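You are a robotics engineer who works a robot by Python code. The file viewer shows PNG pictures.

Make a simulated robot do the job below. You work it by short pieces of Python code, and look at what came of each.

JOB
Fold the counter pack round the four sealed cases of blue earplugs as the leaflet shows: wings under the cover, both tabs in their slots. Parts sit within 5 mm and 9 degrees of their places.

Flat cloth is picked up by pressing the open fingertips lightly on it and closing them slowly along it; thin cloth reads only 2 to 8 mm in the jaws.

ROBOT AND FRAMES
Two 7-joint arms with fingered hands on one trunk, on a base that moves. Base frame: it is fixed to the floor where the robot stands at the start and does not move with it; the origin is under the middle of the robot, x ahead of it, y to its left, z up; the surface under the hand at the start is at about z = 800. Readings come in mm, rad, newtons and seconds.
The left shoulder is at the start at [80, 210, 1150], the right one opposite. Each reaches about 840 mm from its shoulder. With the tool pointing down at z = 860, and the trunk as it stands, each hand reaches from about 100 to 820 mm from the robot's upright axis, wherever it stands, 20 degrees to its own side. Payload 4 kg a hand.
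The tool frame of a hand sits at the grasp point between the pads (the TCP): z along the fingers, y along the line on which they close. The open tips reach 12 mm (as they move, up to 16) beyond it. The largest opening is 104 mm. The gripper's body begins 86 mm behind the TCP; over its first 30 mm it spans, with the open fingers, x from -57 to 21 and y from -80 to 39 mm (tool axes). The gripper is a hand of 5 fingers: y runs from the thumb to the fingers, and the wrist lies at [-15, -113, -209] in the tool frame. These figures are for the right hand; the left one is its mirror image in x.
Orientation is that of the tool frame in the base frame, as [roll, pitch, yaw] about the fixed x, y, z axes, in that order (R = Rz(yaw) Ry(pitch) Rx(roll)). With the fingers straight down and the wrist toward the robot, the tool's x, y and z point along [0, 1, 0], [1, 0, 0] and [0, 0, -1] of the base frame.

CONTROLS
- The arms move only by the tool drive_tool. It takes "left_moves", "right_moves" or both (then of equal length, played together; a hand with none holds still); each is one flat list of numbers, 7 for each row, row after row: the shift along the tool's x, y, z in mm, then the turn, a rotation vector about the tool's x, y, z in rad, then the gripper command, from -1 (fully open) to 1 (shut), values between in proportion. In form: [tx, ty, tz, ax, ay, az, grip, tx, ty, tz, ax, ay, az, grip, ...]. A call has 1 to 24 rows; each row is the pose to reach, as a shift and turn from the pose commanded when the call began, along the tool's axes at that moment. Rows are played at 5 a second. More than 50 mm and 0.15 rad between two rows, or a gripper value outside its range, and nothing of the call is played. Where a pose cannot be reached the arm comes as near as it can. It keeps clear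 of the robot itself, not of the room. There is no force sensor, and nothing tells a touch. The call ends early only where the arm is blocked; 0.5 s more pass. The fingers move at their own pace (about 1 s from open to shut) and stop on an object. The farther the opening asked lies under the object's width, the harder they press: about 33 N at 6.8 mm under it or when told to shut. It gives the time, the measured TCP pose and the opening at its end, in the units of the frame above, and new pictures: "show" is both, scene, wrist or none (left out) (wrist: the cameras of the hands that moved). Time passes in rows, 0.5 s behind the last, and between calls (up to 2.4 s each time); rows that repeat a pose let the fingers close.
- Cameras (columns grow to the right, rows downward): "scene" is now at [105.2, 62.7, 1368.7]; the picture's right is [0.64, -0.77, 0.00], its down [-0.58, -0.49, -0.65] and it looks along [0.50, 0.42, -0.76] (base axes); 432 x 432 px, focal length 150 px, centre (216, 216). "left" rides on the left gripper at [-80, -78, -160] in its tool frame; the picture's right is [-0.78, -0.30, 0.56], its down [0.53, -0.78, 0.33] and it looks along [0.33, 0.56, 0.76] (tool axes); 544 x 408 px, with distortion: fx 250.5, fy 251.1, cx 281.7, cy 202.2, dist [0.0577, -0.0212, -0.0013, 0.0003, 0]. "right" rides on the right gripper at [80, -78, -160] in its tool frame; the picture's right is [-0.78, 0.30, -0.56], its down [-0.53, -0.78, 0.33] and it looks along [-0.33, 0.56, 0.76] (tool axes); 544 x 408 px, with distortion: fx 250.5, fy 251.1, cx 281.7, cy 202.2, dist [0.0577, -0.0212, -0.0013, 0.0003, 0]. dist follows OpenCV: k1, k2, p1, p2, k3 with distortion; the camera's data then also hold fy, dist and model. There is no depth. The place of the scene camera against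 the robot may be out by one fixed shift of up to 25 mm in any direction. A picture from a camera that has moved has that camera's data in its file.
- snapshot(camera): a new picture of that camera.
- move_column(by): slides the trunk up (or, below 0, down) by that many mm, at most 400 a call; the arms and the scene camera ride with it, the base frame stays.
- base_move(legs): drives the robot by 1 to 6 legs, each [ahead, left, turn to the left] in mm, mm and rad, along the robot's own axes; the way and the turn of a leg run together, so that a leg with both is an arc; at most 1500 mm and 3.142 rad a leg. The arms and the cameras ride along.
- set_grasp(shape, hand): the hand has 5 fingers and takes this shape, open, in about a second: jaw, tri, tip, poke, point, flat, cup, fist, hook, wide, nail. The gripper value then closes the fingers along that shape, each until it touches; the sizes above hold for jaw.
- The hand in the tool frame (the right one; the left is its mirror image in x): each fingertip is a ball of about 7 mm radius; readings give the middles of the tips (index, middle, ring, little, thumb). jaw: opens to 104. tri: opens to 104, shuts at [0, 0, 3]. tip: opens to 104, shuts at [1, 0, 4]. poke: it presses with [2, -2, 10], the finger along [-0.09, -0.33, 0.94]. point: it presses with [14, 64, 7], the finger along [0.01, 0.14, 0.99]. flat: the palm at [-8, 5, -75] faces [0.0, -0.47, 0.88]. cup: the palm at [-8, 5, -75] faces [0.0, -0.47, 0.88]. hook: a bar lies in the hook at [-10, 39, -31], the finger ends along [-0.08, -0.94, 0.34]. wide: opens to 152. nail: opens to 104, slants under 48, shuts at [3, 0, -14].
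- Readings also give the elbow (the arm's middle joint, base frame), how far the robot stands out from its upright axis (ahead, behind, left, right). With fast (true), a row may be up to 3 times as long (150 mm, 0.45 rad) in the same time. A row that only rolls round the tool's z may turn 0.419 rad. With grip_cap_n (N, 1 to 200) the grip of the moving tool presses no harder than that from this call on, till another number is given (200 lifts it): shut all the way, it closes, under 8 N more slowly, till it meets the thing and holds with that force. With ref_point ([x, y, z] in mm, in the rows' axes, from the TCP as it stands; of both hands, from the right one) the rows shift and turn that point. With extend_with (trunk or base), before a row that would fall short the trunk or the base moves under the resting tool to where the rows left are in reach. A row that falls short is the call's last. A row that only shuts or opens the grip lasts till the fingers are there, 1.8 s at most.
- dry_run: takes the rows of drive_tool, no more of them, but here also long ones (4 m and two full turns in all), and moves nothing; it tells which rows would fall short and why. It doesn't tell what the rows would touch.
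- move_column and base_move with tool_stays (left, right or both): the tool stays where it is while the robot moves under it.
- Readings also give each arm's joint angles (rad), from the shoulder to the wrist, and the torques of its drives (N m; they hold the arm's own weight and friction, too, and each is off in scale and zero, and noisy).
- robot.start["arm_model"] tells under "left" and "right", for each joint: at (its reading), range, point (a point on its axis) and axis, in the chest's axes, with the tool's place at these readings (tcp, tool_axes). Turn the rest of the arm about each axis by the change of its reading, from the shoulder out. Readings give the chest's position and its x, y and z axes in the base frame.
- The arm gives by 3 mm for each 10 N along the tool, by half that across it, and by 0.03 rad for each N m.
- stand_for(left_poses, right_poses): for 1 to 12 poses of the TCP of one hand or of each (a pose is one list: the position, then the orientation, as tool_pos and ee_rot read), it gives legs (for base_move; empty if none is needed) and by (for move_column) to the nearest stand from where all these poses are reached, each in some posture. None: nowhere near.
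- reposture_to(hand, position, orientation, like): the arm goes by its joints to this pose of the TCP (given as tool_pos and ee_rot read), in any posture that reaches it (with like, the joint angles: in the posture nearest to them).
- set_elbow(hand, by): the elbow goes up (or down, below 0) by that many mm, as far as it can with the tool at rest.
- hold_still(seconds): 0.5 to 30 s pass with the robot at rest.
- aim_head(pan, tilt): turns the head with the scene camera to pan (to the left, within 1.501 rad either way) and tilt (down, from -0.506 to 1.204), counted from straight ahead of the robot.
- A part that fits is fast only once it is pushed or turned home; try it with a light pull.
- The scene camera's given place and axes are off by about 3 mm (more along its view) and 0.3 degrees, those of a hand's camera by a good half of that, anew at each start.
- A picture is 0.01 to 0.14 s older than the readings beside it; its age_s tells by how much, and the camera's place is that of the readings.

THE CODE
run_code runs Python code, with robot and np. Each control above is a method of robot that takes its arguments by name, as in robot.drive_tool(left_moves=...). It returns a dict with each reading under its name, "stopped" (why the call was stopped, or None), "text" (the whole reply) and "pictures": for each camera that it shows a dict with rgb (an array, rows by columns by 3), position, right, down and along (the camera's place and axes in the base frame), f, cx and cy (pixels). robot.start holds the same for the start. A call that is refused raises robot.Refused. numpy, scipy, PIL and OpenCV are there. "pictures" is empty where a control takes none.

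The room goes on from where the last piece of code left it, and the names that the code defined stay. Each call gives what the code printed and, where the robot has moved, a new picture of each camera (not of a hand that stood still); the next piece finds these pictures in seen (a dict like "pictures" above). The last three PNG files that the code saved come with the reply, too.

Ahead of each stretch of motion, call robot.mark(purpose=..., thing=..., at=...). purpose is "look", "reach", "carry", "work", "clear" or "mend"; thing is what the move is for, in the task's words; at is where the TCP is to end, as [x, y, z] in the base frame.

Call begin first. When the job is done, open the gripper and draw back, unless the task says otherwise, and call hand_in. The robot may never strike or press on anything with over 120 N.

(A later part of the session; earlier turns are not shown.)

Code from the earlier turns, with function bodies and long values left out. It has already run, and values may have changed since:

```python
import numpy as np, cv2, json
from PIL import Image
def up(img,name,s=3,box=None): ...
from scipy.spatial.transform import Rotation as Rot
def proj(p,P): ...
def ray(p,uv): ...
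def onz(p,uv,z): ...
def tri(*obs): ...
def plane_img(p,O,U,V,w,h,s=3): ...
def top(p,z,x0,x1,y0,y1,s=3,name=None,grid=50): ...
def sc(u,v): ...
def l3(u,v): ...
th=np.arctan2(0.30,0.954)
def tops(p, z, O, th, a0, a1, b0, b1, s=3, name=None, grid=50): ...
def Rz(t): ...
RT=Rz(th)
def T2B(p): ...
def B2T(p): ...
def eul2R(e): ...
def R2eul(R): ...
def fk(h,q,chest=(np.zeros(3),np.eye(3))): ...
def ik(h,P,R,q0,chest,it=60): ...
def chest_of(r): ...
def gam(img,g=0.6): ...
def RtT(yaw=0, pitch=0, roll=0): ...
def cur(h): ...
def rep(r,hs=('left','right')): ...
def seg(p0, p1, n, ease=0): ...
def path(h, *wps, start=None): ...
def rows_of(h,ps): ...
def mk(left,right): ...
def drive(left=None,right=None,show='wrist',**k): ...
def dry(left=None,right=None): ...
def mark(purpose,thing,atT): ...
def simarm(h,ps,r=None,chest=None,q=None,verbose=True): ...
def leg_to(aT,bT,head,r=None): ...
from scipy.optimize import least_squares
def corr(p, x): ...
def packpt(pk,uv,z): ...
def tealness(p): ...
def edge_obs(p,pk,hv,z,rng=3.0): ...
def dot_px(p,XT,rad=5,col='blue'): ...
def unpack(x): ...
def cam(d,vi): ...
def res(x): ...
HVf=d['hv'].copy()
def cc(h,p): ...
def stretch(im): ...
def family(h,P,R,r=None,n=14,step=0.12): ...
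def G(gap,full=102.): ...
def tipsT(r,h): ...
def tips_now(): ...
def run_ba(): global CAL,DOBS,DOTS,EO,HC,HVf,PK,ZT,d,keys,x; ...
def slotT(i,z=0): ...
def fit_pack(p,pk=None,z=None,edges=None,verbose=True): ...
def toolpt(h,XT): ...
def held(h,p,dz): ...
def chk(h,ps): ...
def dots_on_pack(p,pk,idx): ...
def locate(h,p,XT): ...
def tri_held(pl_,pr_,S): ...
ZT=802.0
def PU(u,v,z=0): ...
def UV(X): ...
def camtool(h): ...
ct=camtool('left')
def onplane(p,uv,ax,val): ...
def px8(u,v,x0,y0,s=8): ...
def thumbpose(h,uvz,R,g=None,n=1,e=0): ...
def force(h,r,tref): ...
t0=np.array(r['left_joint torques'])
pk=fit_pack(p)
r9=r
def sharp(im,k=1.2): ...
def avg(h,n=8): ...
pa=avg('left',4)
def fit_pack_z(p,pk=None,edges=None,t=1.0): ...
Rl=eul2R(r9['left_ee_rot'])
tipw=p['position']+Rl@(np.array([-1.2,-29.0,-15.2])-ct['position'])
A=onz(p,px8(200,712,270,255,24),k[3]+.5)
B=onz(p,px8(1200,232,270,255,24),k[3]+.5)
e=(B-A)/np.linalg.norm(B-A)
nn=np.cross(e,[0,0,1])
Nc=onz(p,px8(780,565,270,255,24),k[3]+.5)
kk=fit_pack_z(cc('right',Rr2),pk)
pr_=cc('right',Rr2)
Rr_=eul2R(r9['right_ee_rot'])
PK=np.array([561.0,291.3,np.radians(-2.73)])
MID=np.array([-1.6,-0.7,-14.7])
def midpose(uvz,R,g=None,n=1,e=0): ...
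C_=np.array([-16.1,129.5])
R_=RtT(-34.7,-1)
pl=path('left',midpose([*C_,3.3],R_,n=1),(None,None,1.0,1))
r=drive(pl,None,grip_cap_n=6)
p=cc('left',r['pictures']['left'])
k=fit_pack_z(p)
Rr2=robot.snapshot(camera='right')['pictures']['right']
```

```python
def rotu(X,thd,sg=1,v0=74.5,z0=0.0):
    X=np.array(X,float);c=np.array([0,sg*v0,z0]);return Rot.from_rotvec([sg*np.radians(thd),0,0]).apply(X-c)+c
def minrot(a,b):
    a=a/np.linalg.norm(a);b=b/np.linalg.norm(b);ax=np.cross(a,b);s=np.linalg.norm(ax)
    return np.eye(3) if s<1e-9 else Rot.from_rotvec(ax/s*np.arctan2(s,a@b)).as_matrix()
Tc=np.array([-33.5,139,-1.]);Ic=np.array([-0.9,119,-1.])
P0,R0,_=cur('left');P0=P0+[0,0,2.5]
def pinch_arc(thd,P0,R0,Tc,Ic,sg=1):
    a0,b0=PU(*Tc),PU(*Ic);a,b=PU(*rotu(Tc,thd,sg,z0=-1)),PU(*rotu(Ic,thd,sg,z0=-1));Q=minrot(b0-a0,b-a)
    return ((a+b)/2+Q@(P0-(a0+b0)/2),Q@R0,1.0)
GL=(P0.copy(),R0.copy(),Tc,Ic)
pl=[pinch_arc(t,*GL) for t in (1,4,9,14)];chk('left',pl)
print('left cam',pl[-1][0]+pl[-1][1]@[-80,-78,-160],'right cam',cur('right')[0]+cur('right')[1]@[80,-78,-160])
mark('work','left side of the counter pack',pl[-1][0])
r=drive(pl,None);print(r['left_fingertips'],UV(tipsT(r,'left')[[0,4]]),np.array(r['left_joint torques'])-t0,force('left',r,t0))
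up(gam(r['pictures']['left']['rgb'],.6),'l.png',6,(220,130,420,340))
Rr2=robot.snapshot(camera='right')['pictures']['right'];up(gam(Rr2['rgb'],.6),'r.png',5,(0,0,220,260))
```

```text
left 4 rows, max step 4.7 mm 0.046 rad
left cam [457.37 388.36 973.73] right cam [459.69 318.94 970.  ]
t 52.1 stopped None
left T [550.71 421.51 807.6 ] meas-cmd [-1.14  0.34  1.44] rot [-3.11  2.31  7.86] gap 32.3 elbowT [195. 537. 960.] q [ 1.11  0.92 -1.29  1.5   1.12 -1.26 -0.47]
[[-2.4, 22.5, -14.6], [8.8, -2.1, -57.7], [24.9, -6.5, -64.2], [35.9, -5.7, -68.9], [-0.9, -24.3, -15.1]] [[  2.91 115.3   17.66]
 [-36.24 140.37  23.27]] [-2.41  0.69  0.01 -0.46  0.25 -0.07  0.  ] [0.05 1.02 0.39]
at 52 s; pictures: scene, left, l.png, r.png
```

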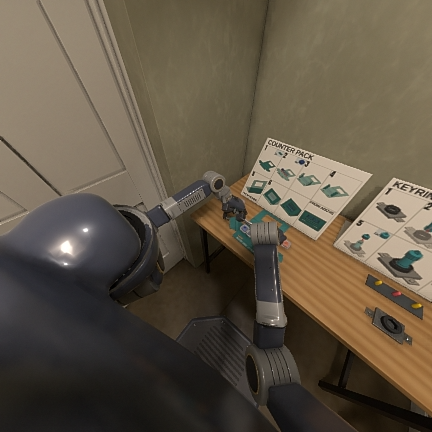

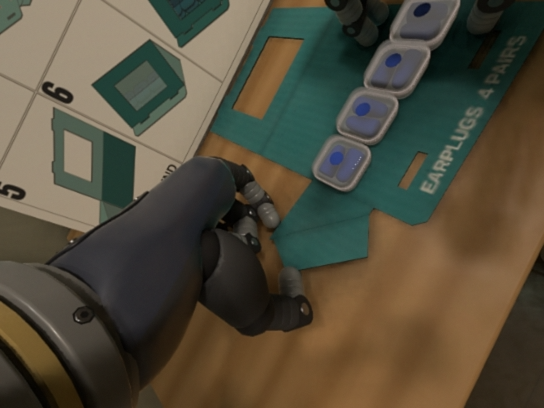

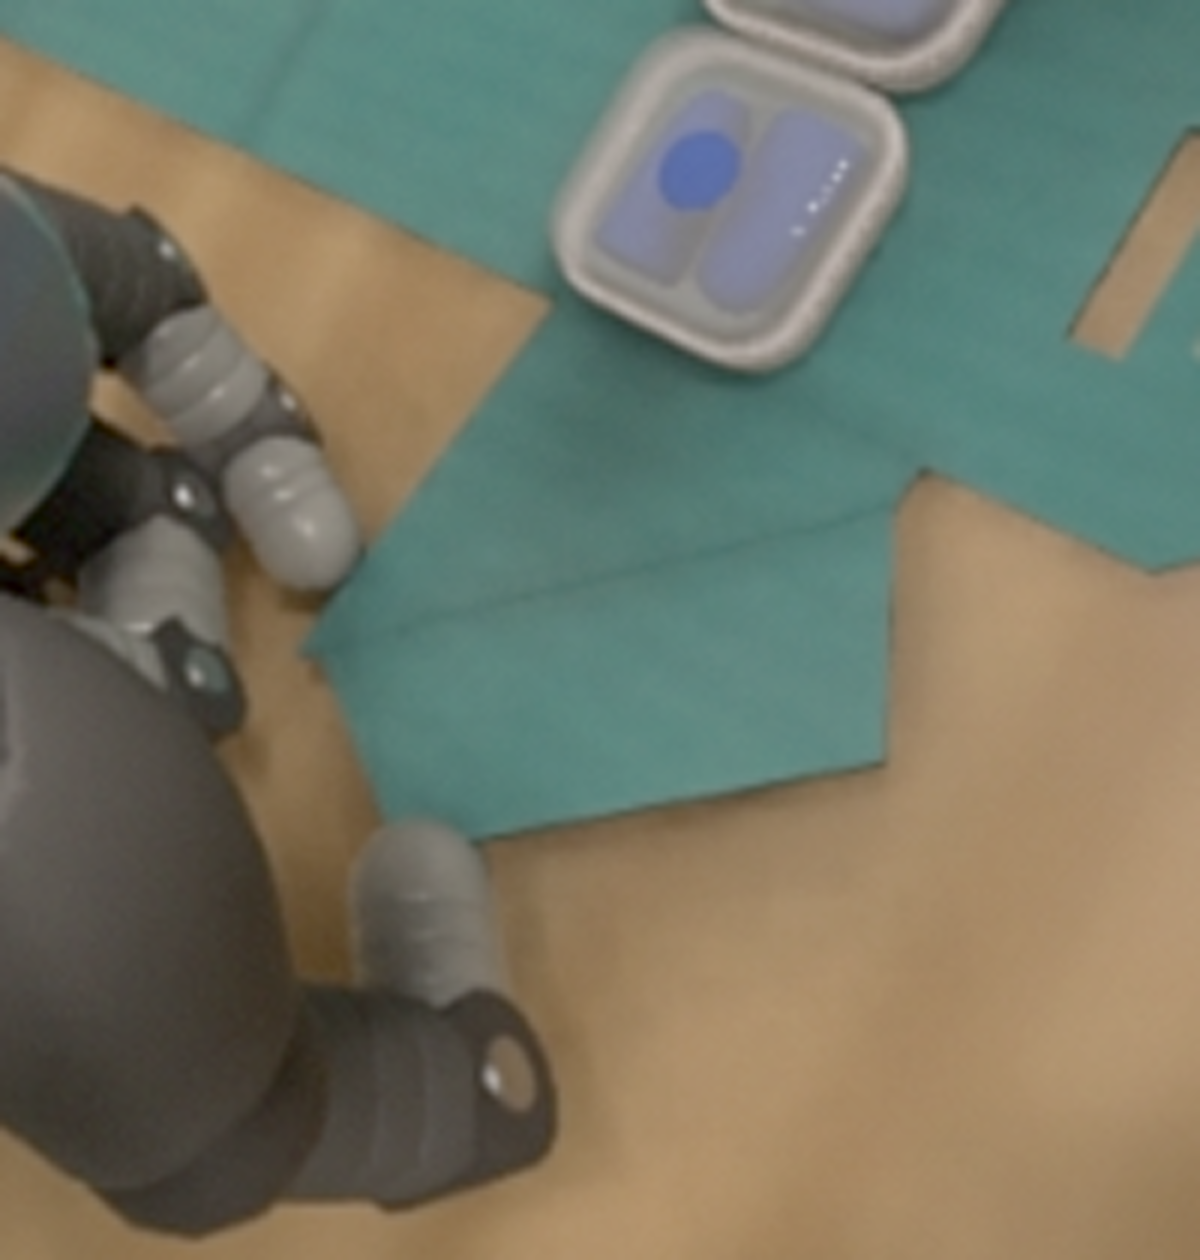

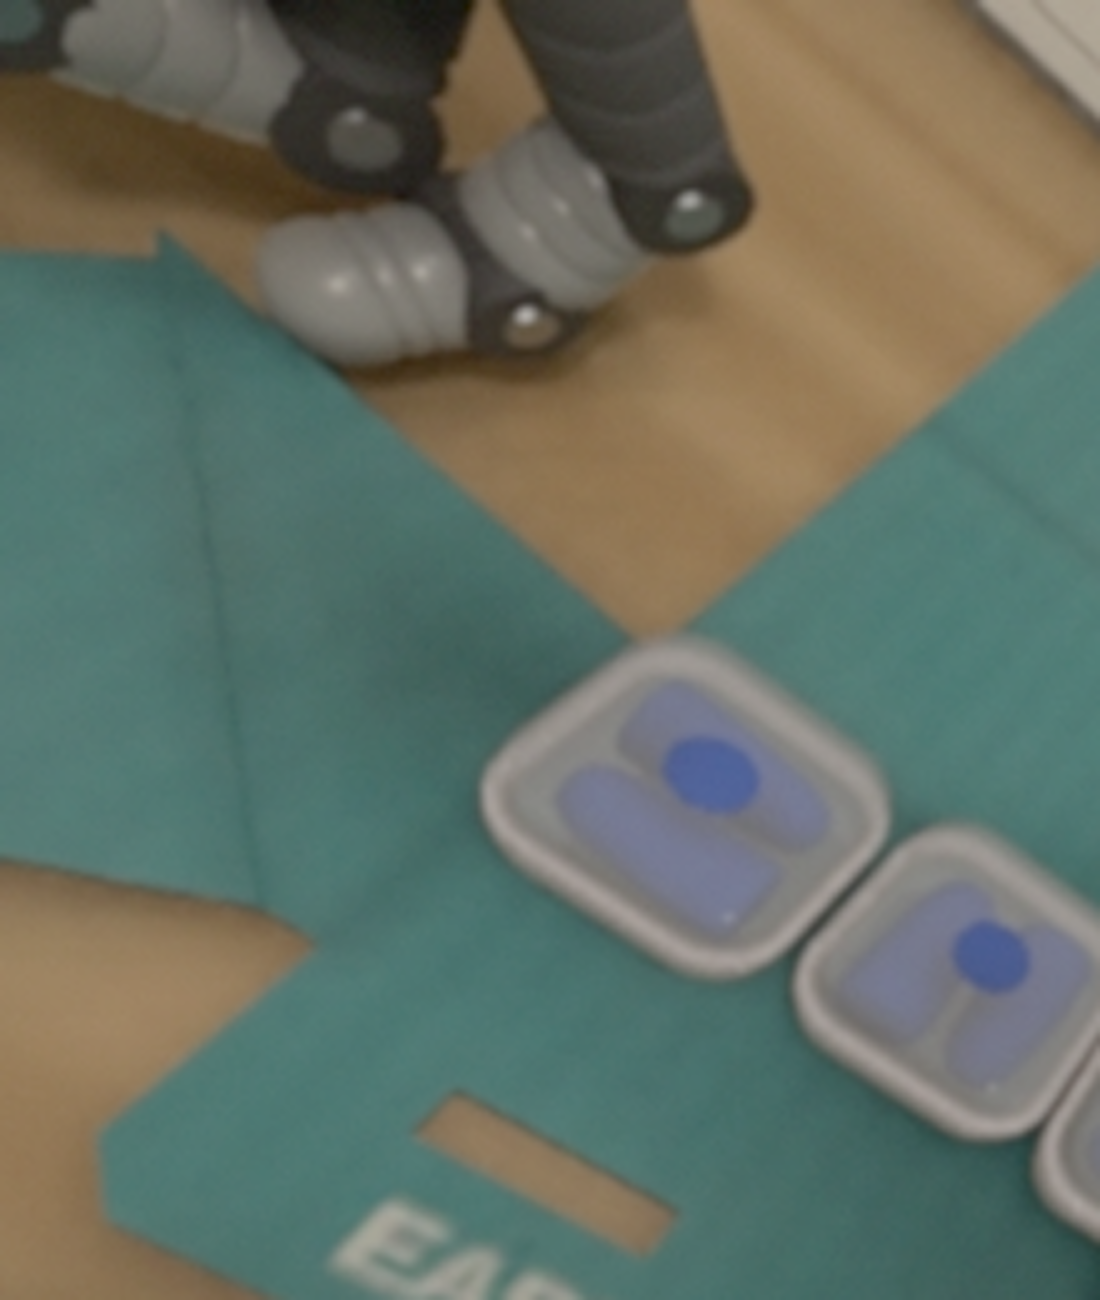

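```python
WH0=np.array([-53.9,81.0,0]);WH1=np.array([-2.0,132.0,0]);WD=(WH1-WH0)/np.linalg.norm(WH1-WH0)
def model(A):
    # A: dict of fold angles (deg): sl,wl,sr,wr,b,c ; polygons in pack axes (z from the card's top)
    M={}
    z=lambda L:np.array([[u,v,0.] for u,v in L])
    M['floor']=z([(-85,68.5),(-79,74),(0,74),(0,-74),(-79,-74),(-85,-68.5)])
    for sg,n in((1,'l'),(-1,'r')):
        M['slot'+n]=z([(-66.4,29*sg),(-66.4,55*sg),(-59.6,55*sg),(-59.6,29*sg)])
        side=z([(-54,74.5),(-53.9,81),(-0.85,132.3),(-0.9,74.5)]);wing=z([(-53.9,81),(-67.5,105.6),(-28.6,144.3),(-3.9,131.3)])
        wing=Rot.from_rotvec(WD*np.radians(A['w'+n])).apply(wing-WH0)+WH0
        M['s'+n]=rotu(side,A['s'+n])*[1,sg,1];M['w'+n]=rotu(wing,A['s'+n])*[1,sg,1]
    ry=lambda X,a,u0:Rot.from_rotvec([0,-np.radians(a),0]).apply(X-[u0,0,0])+[u0,0,0]
    M['b']=ry(z([(0,74.8),(64,74.8),(64,-74.8),(0,-74.8)]),A['b'],0)
    cov=z([(64,74.8),(151.6,74.8),(151.6,54),(155.3,52),(155.3,32),(151.6,30),(151.6,-30),(155.3,-32),(155.3,-52),(151.6,-54),(151.6,-74.8),(64,-74.8)])
    M['c']=ry(ry(cov,A['c'],64),A['b'],0);M['win']=ry(ry(z([(84.5,43.2),(136.6,43.2),(136.6,-43.2),(84.5,-43.2)]),A['c'],64),A['b'],0)
    return M
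def W3(X,k): 
    X=np.atleast_2d(X);return (X@Rz(k[2]).T+[k[0],k[1],k[3]+1.0])@RT.T
def overlay(p,k,A,name=None,s=4,box=None,g=.6):
    im=cv2.resize(gam(p['rgb'],g),None,fx=s,fy=s,interpolation=cv2.INTER_CUBIC)
    for n,X in model(A).items():
        Xs=np.concatenate([np.linspace(a,b,8) for a,b in zip(X,np.roll(X,-1,0))]);u=(proj(p,W3(Xs,k))+.5)*s-.5
        cv2.polylines(im,[np.round(np.clip(u,-9000,9000)*16).astype(np.int32)],False,(255,255,0) if n[0] in 'wc' else (255,0,0),1,cv2.LINE_AA,4)
    if box: im=im[box[1]*s:box[3]*s,box[0]*s:box[2]*s]
    if name: Image.fromarray(im).save(name)
    return im
def fit_angles(obs,A,free):
    # obs: (picture,k,panel,vertex,uv)
    def f(x):
        M=model({**A,**dict(zip(free,x))});return np.concatenate([proj(p,W3(M[n][i],k))[0]-uv for p,k,n,i,uv in obs])
    s=least_squares(f,[A[n] for n in free]);print(dict(zip(free,s.x.round(1))),'res',s.fun.round(1));return {**A,**dict(zip(free,s.x))}
FLAT=[(i,sg) for i in(0,2,9,10,12,13,14,16,18) for sg in(1,-1)]
pl_=cc('left',r['pictures']['left']);pr_=cc('right',Rr2)
kl=fit_pack_z(pl_,edges=FLAT);kr=fit_pack_z(pr_,edges=FLAT)
A=dict(sl=14,wl=0,sr=0,wr=0,b=0,c=0)
A=fit_angles([(pl_,kl,'sl',2,px8(301,657,220,130,6)),(pl_,kl,'wl',1,px8(886,765,220,130,6)),(pr_,kr,'sl',2,px8(160,230,0,0,5))],A,['sl','wl'])
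overlay(pl_,kl,A,'l.png',5,(200,0,500,340));overlay(pr_,kr,A,'r.png',4,(0,0,340,360));
```

```text
pack [559.4  290.26] yaw -2.83 z 801.55 n 147 rms 0.14
pack [558.7  288.92] yaw -2.72 z 802.72 n 132 rms 0.16
{'sl': np.float64(13.8), 'wl': np.float64(-8.6)} res [-0.3 -1.7 -0.4  0.3  2.1  1.2]
at 52 s; pictures: l.png, r.png
```

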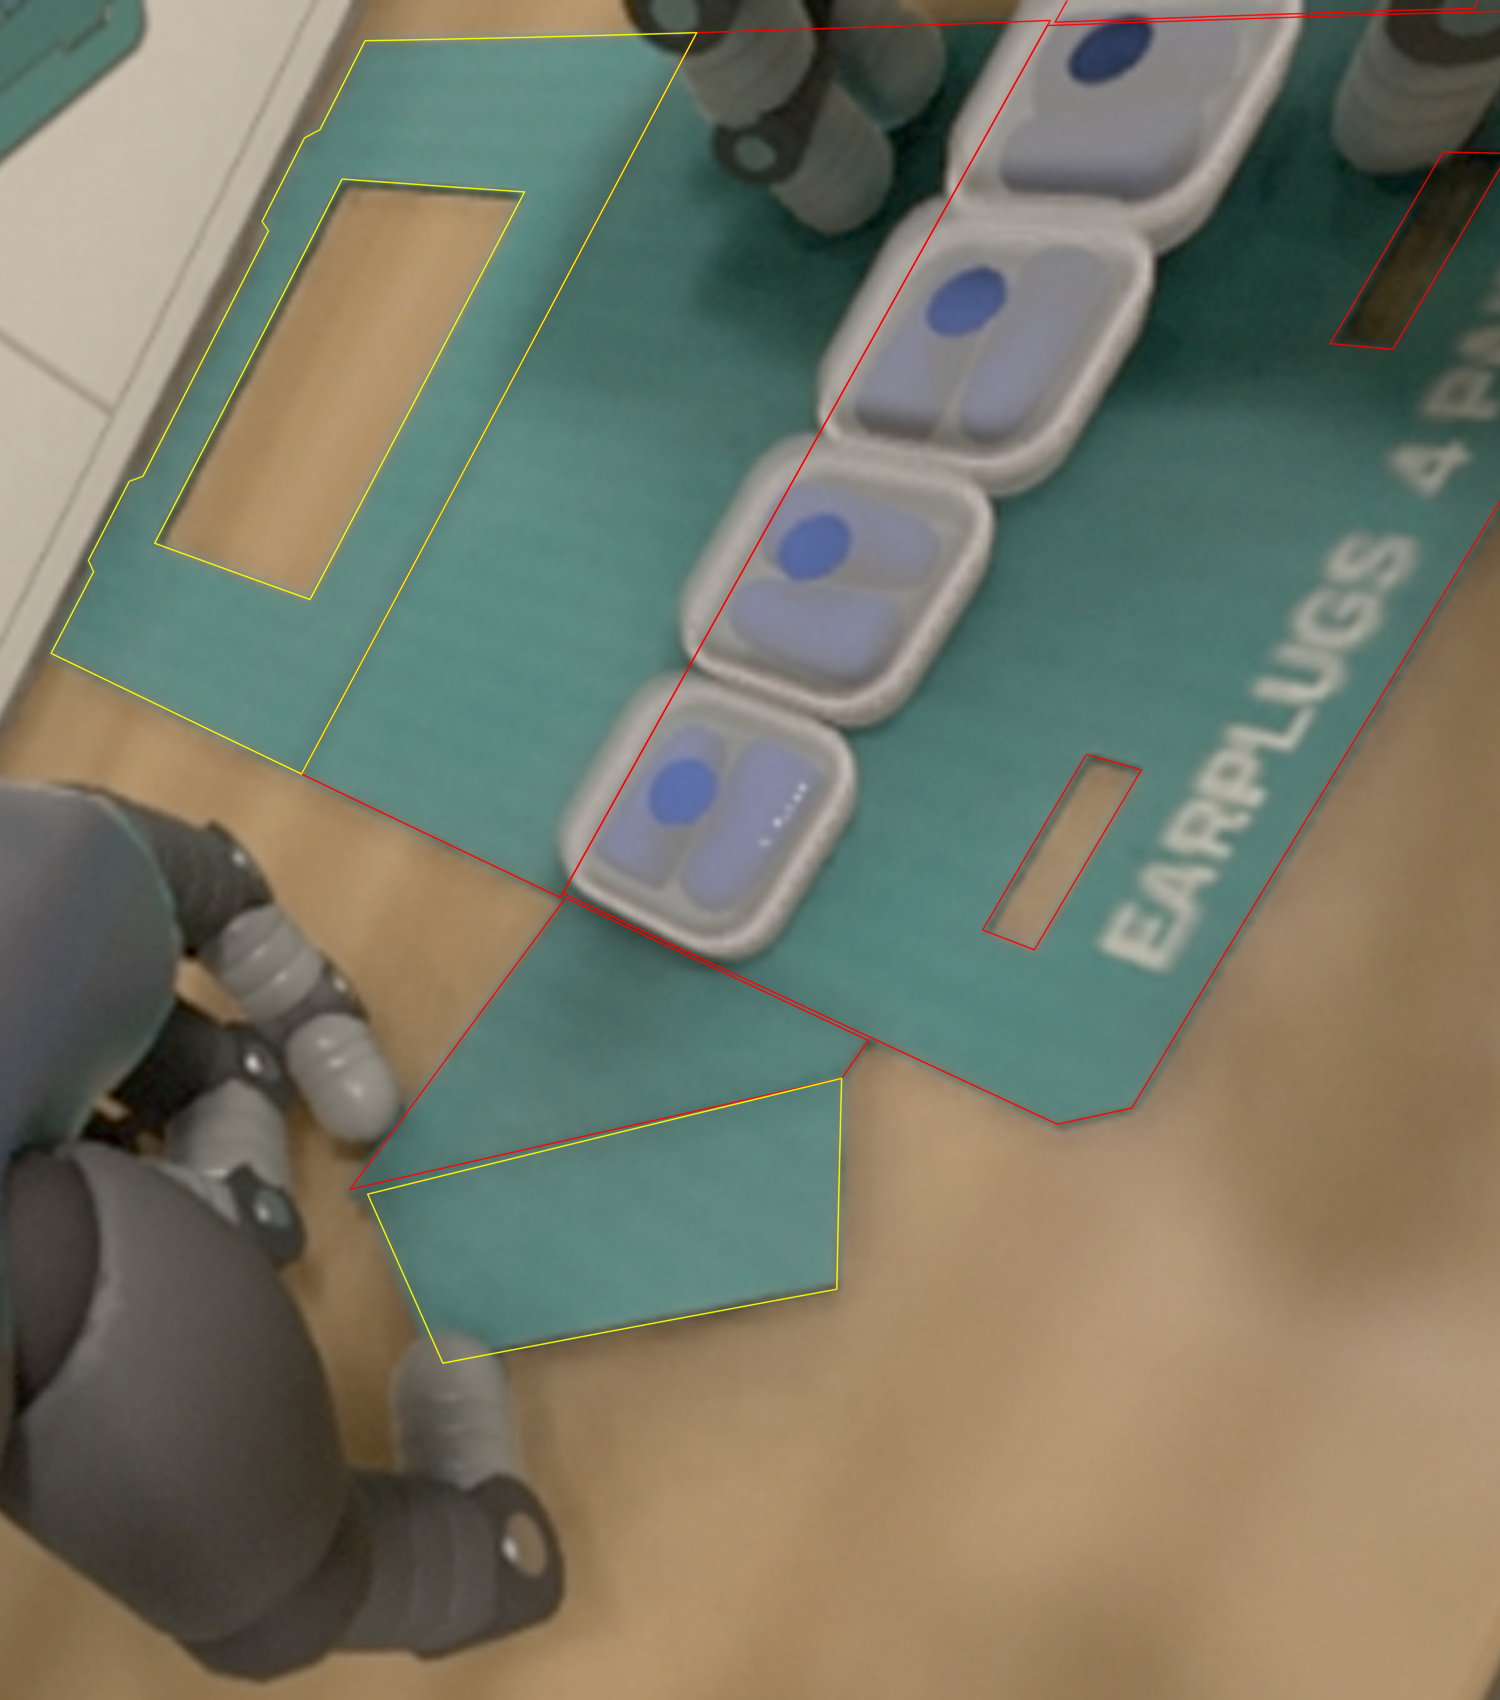

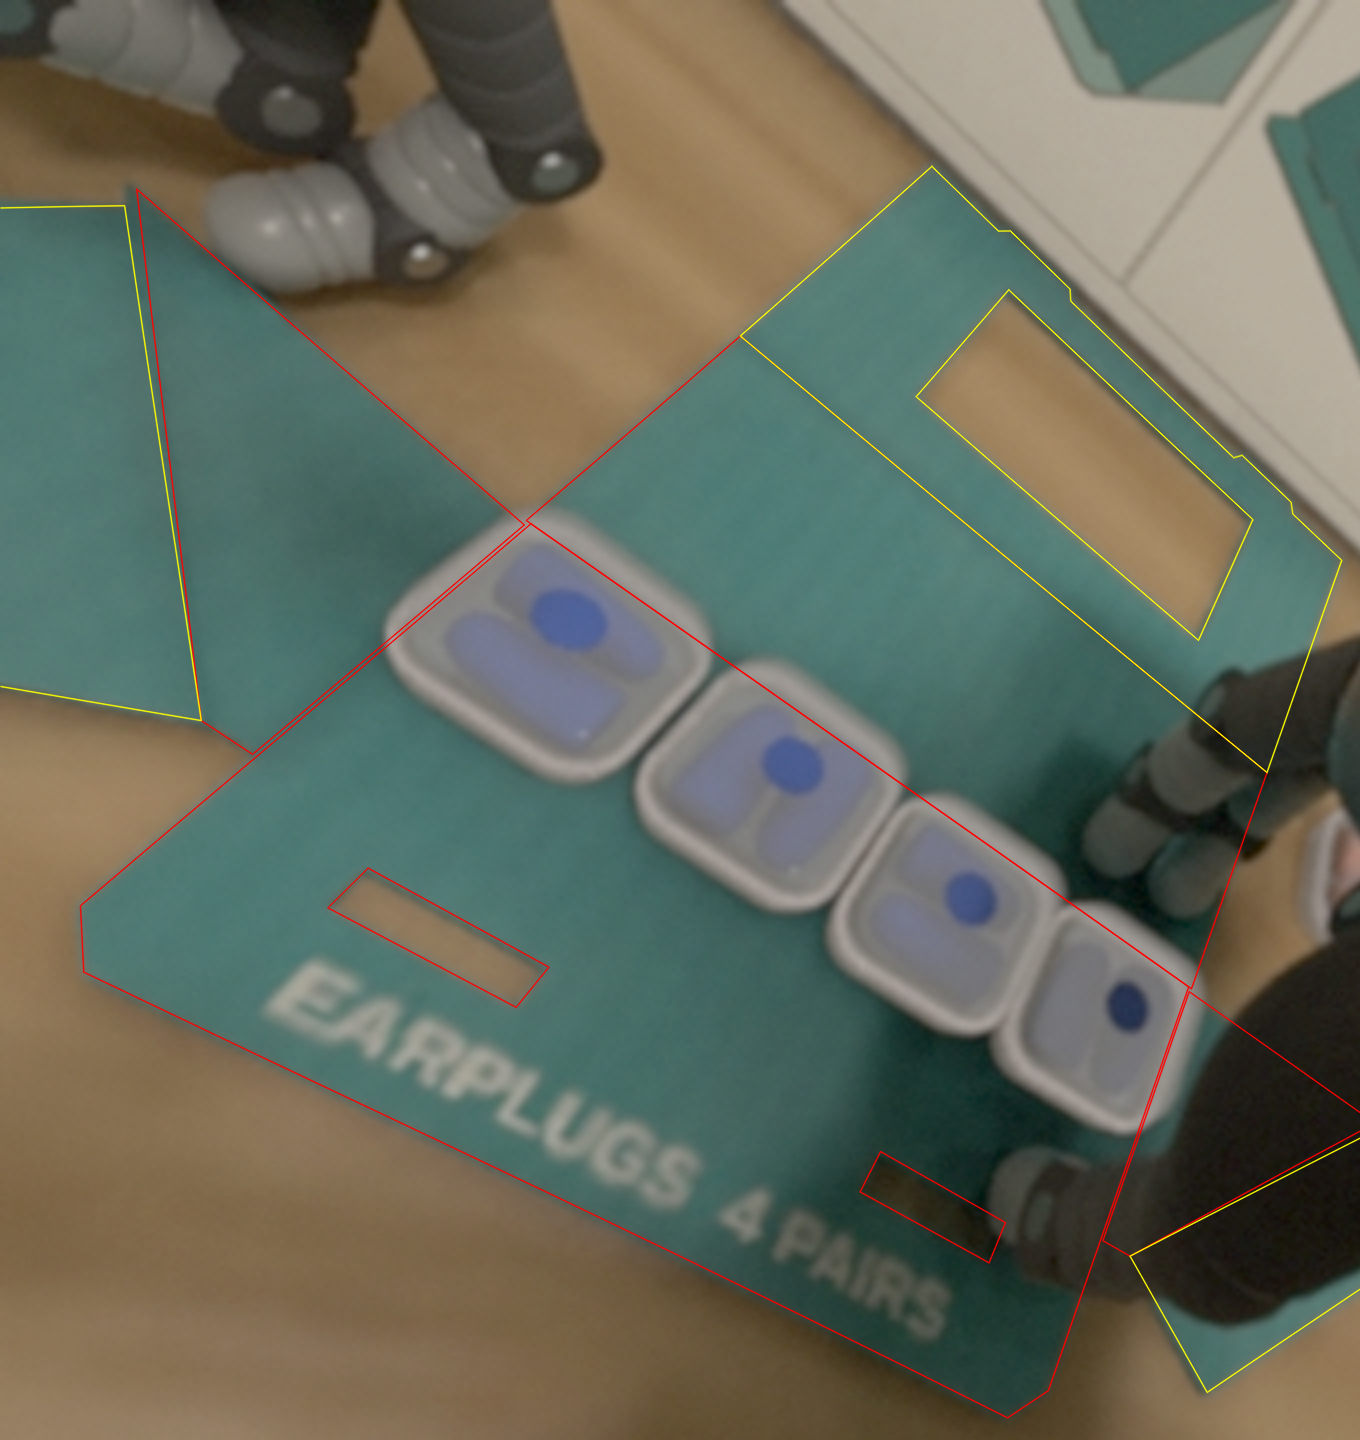

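```python
Pr,Rr0,gr=cur('right');thR=np.array([-0.5,-36,3.0]);mdR=np.array([-8.5,34.2,4.2])
def lean(deg):
    a,b=Pr+Rr0@thR,Pr+Rr0@mdR;ax=(b-a)/np.linalg.norm(b-a);Q=Rot.from_rotvec(ax*np.radians(deg)).as_matrix()
    return (a+Q@(Pr-a)+np.cross(ax*np.radians(deg),[0,0,7.]),Q@Rr0,gr)
pr=[lean(t) for t in (4,10,15,18)]
pl=[pinch_arc(t,*GL) for t in (15,18,23,28,33,37,40)];chk('left',pl);chk('right',pr)
cl=pl[-1][0]+pl[-1][1]@[-80,-78,-160];cr=pr[-1][0]+pr[-1][1]@[80,-78,-160];print(cl,cr,np.linalg.norm(cl-cr))
simarm('right',pr[-1:]);simarm('left',pl[-1:]);t=dry(pl,pr)
assert 'every row is in reach' in t
mark('work','left side of the counter pack',pl[-1][0])
r=drive(pl,pr);print(r['left_fingertips'],UV(tipsT(r,'left')[[0,4]]),UV(tipsT(r,'right')[[0,1,4]]),force('left',r,t0))
pl_=cc('left',r['pictures']['left']);pr_=cc('right',r['pictures']['right'])
kl=fit_pack_z(pl_,edges=FLAT);kr=fit_pack_z(pr_,edges=FLAT)
A=dict(sl=40,wl=0,sr=0,wr=0,b=0,c=0)
overlay(pl_,kl,A,'l.png',4,(200,0,544,380));overlay(pr_,kr,A,'r.png',4,(0,0,340,360));
```

```text
left 7 rows, max step 4.7 mm 0.046 rad
right 4 rows, max step 1.2 mm 0.105 rad
[ 490.03  349.51 1003.38] [453.61 263.3  985.31] 95.31350199358494
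right 0 q [-1.1   0.41  0.49  1.6  -0.42 -1.25  0.77] err 0.0 elb [201.  -5. 869.] wr [ 416.  158. 1002.]
left 0 q [ 0.94  1.05 -1.3   1.47  1.07 -1.43 -0.2 ] err 0.0 elb [245. 545. 998.] wr [ 520.  441. 1063.]
every row is in reach
left fingertips at the last pose, as now bent (base frame): [[426.0, 550.0, 834.0], [418.0, 562.0, 883.0], [420.0, 578.0, 891.0], [424.0, 588.0, 896.0], [382.0, 559.0, 850.0]]
right fingertips at the last pose, as now bent (base frame): [[471.0, 404.0, 812.0], [477.0, 388.0, 806.0], [445.0, 343.0, 857.0], [448.0, 330.0, 859.0], [407.0, 375.0, 808.0]]
t 54.0 stopped None
left T [549.31 412.41 828.4 ] meas-cmd [-0.37  1.24  0.3 ] rot [-2.19  1.25  9.22] gap 31.9 elbowT [243. 544. 996.] q [ 0.94  1.05 -1.29  1.48  1.06 -1.45 -0.19]
right T [539.46 235.41 814.8 ] meas-cmd [ 2.15 -0.02  3.56] rot [ 1.89 -2.56  5.43] gap 55.7 elbowT [200.  -3. 870.] q [-1.12  0.42  0.52  1.62 -0.42 -1.26  0.74]
[[-1.5, 22.2, -13.1], [8.9, -2.6, -59.1], [25.0, -3.8, -64.9], [35.8, -5.3, -71.1], [-1.7, -25.0, -14.0]] [[  4.67 108.17  31.69]
 [-35.64 126.88  47.64]] [[ 15.7  -45.14  13.  ]
 [ 16.41 -62.34   8.03]
 [-54.63 -57.28   8.47]] [0.05 0.07 0.57]
pack [562.12 289.01] yaw -2.65 z 801.83 n 141 rms 0.11
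pack [559.5  288.77] yaw -2.76 z 801.87 n 139 rms 0.15
at 54 s; pictures: scene, right, left, l.png, r.png
```

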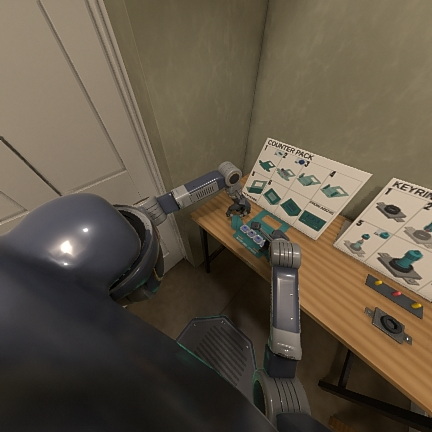

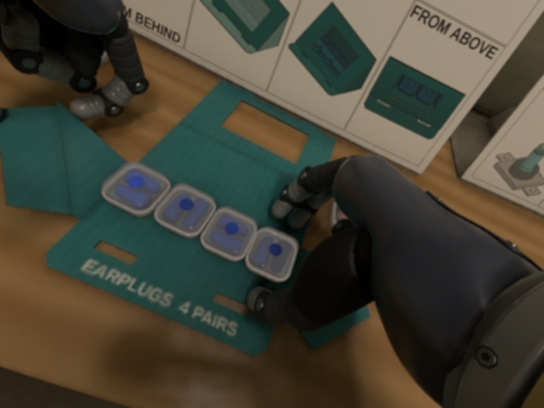

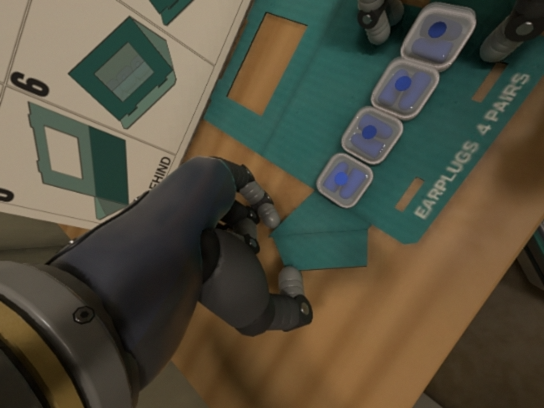

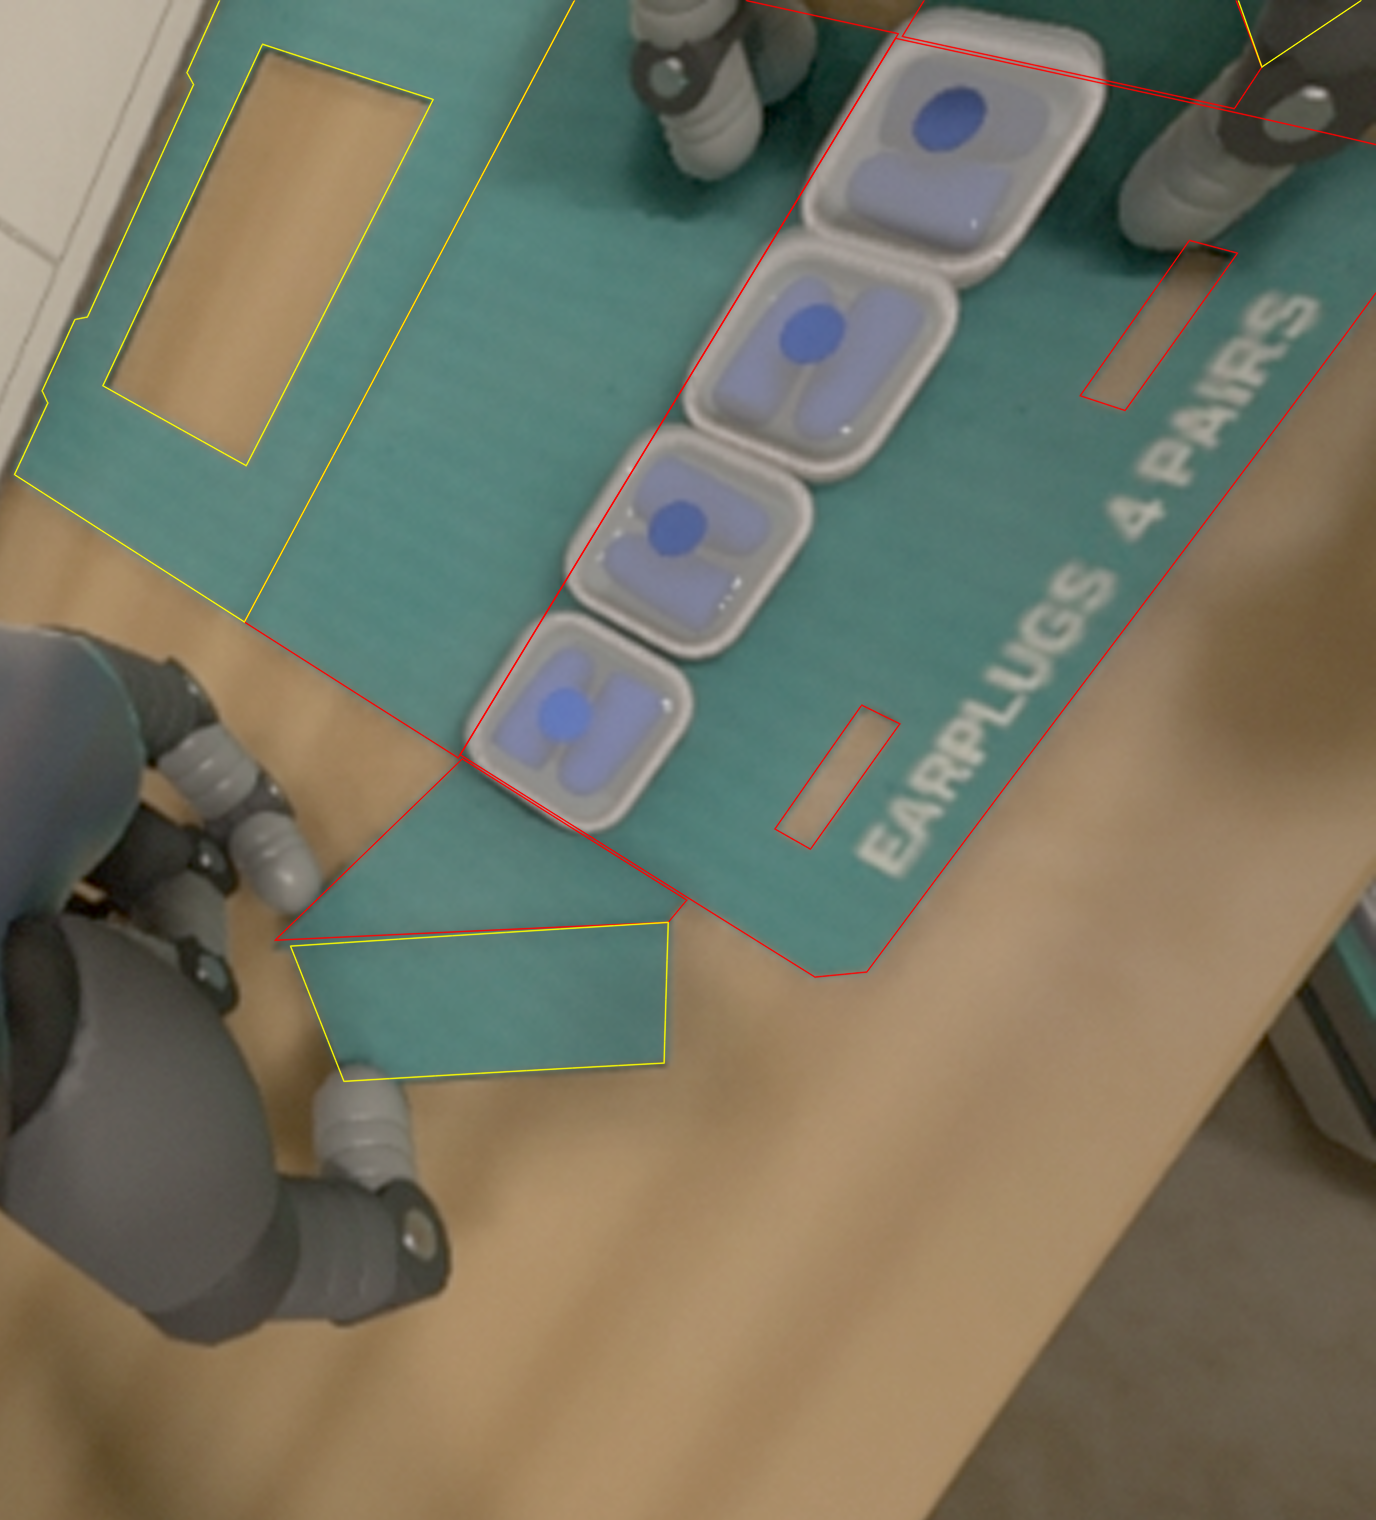

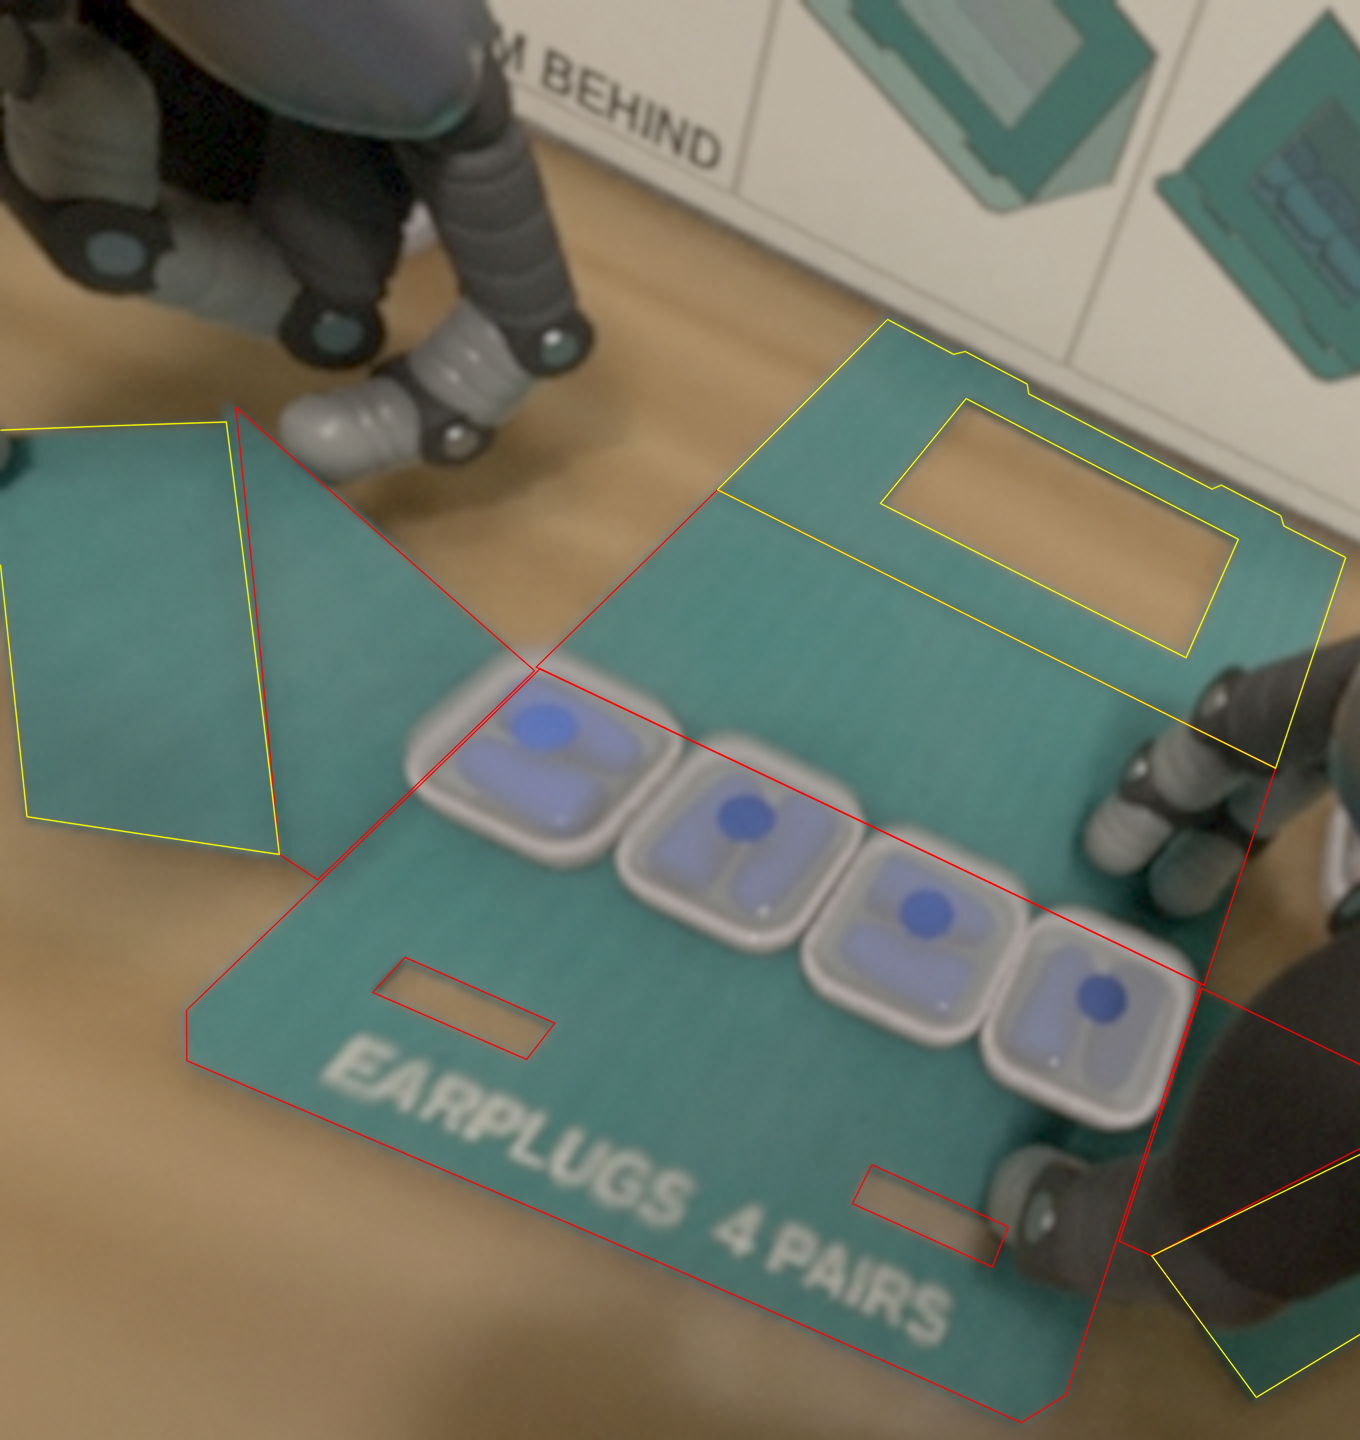

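```python
def pinch_arc2(thd,roll,P0,R0,Tc,Ic,sg=1):
    P,R,g=pinch_arc(thd,P0,R0,Tc,Ic,sg);a,b=PU(*rotu(Tc,thd,sg,z0=-1)),PU(*rotu(Ic,thd,sg,z0=-1))
    Q=Rot.from_rotvec((b-a)/np.linalg.norm(b-a)*np.radians(roll)*sg).as_matrix();return (a+Q@(P-a),Q@R,g)
pl=[pinch_arc2(t,(t-40)*0.3,*GL) for t in (42,47,53,59,65,70)];chk('left',pl)
cl=pl[-1][0]+pl[-1][1]@[-80,-78,-160];print(cl,np.linalg.norm(cl-cr));simarm('left',pl[-1:]);t=dry(pl,None)
assert 'every row is in reach' in t
mark('work','left side of the counter pack',pl[-1][0])
r=drive(pl,None);print(r['left_fingertips'],UV(tipsT(r,'left')[[0,4]]),force('left',r,t0))
def snap(h): 
    p=robot.snapshot(camera=h)['pictures'][h];return cc(h,p)
pl_=cc('left',r['pictures']['left']);pr_=snap('right')
kl=fit_pack_z(pl_,edges=FLAT);kr=fit_pack_z(pr_,edges=FLAT)
A=dict(sl=70,wl=0,sr=0,wr=0,b=0,c=0)
overlay(pl_,kl,A,'l.png',4,(200,0,544,380));overlay(pr_,kr,A,'r.png',4,(0,0,340,360));
```

```text
left 6 rows, max step 5.6 mm 0.061 rad
[ 513.5   279.04 1002.23] 64.19173671619367
left 0 q [ 0.74  1.16 -1.37  1.48  0.91 -1.62  0.14] err 0.0 elb [ 297.  529. 1027.] wr [ 537.  356. 1081.]
every row is in reach
left fingertips at the last pose, as now bent (base frame): [[431.0, 532.0, 846.0], [431.0, 532.0, 899.0], [434.0, 546.0, 908.0], [437.0, 556.0, 916.0], [390.0, 531.0, 869.0]]
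t 55.7 stopped None
left T [547.43 391.41 845.5 ] meas-cmd [-0.    1.44  0.2 ] rot [-1.54 -2.02  4.14] gap 32.0 elbowT [ 296.  529. 1031.] q [ 0.75  1.17 -1.37  1.49  0.92 -1.62  0.15]
[[-1.5, 22.2, -13.1], [8.9, -2.6, -59.1], [25.0, -3.8, -64.9], [35.8, -5.3, -71.1], [-0.2, -26.7, -14.0]] [[  5.51  89.42  43.8 ]
 [-35.71  99.56  68.13]] [-1.7  -2.16  4.5 ]
pack [560.37 289.54] yaw -2.78 z 801.45 n 120 rms 0.1
pack [559.92 288.32] yaw -2.81 z 802.21 n 139 rms 0.18
at 56 s; pictures: scene, left, l.png, r.png
```

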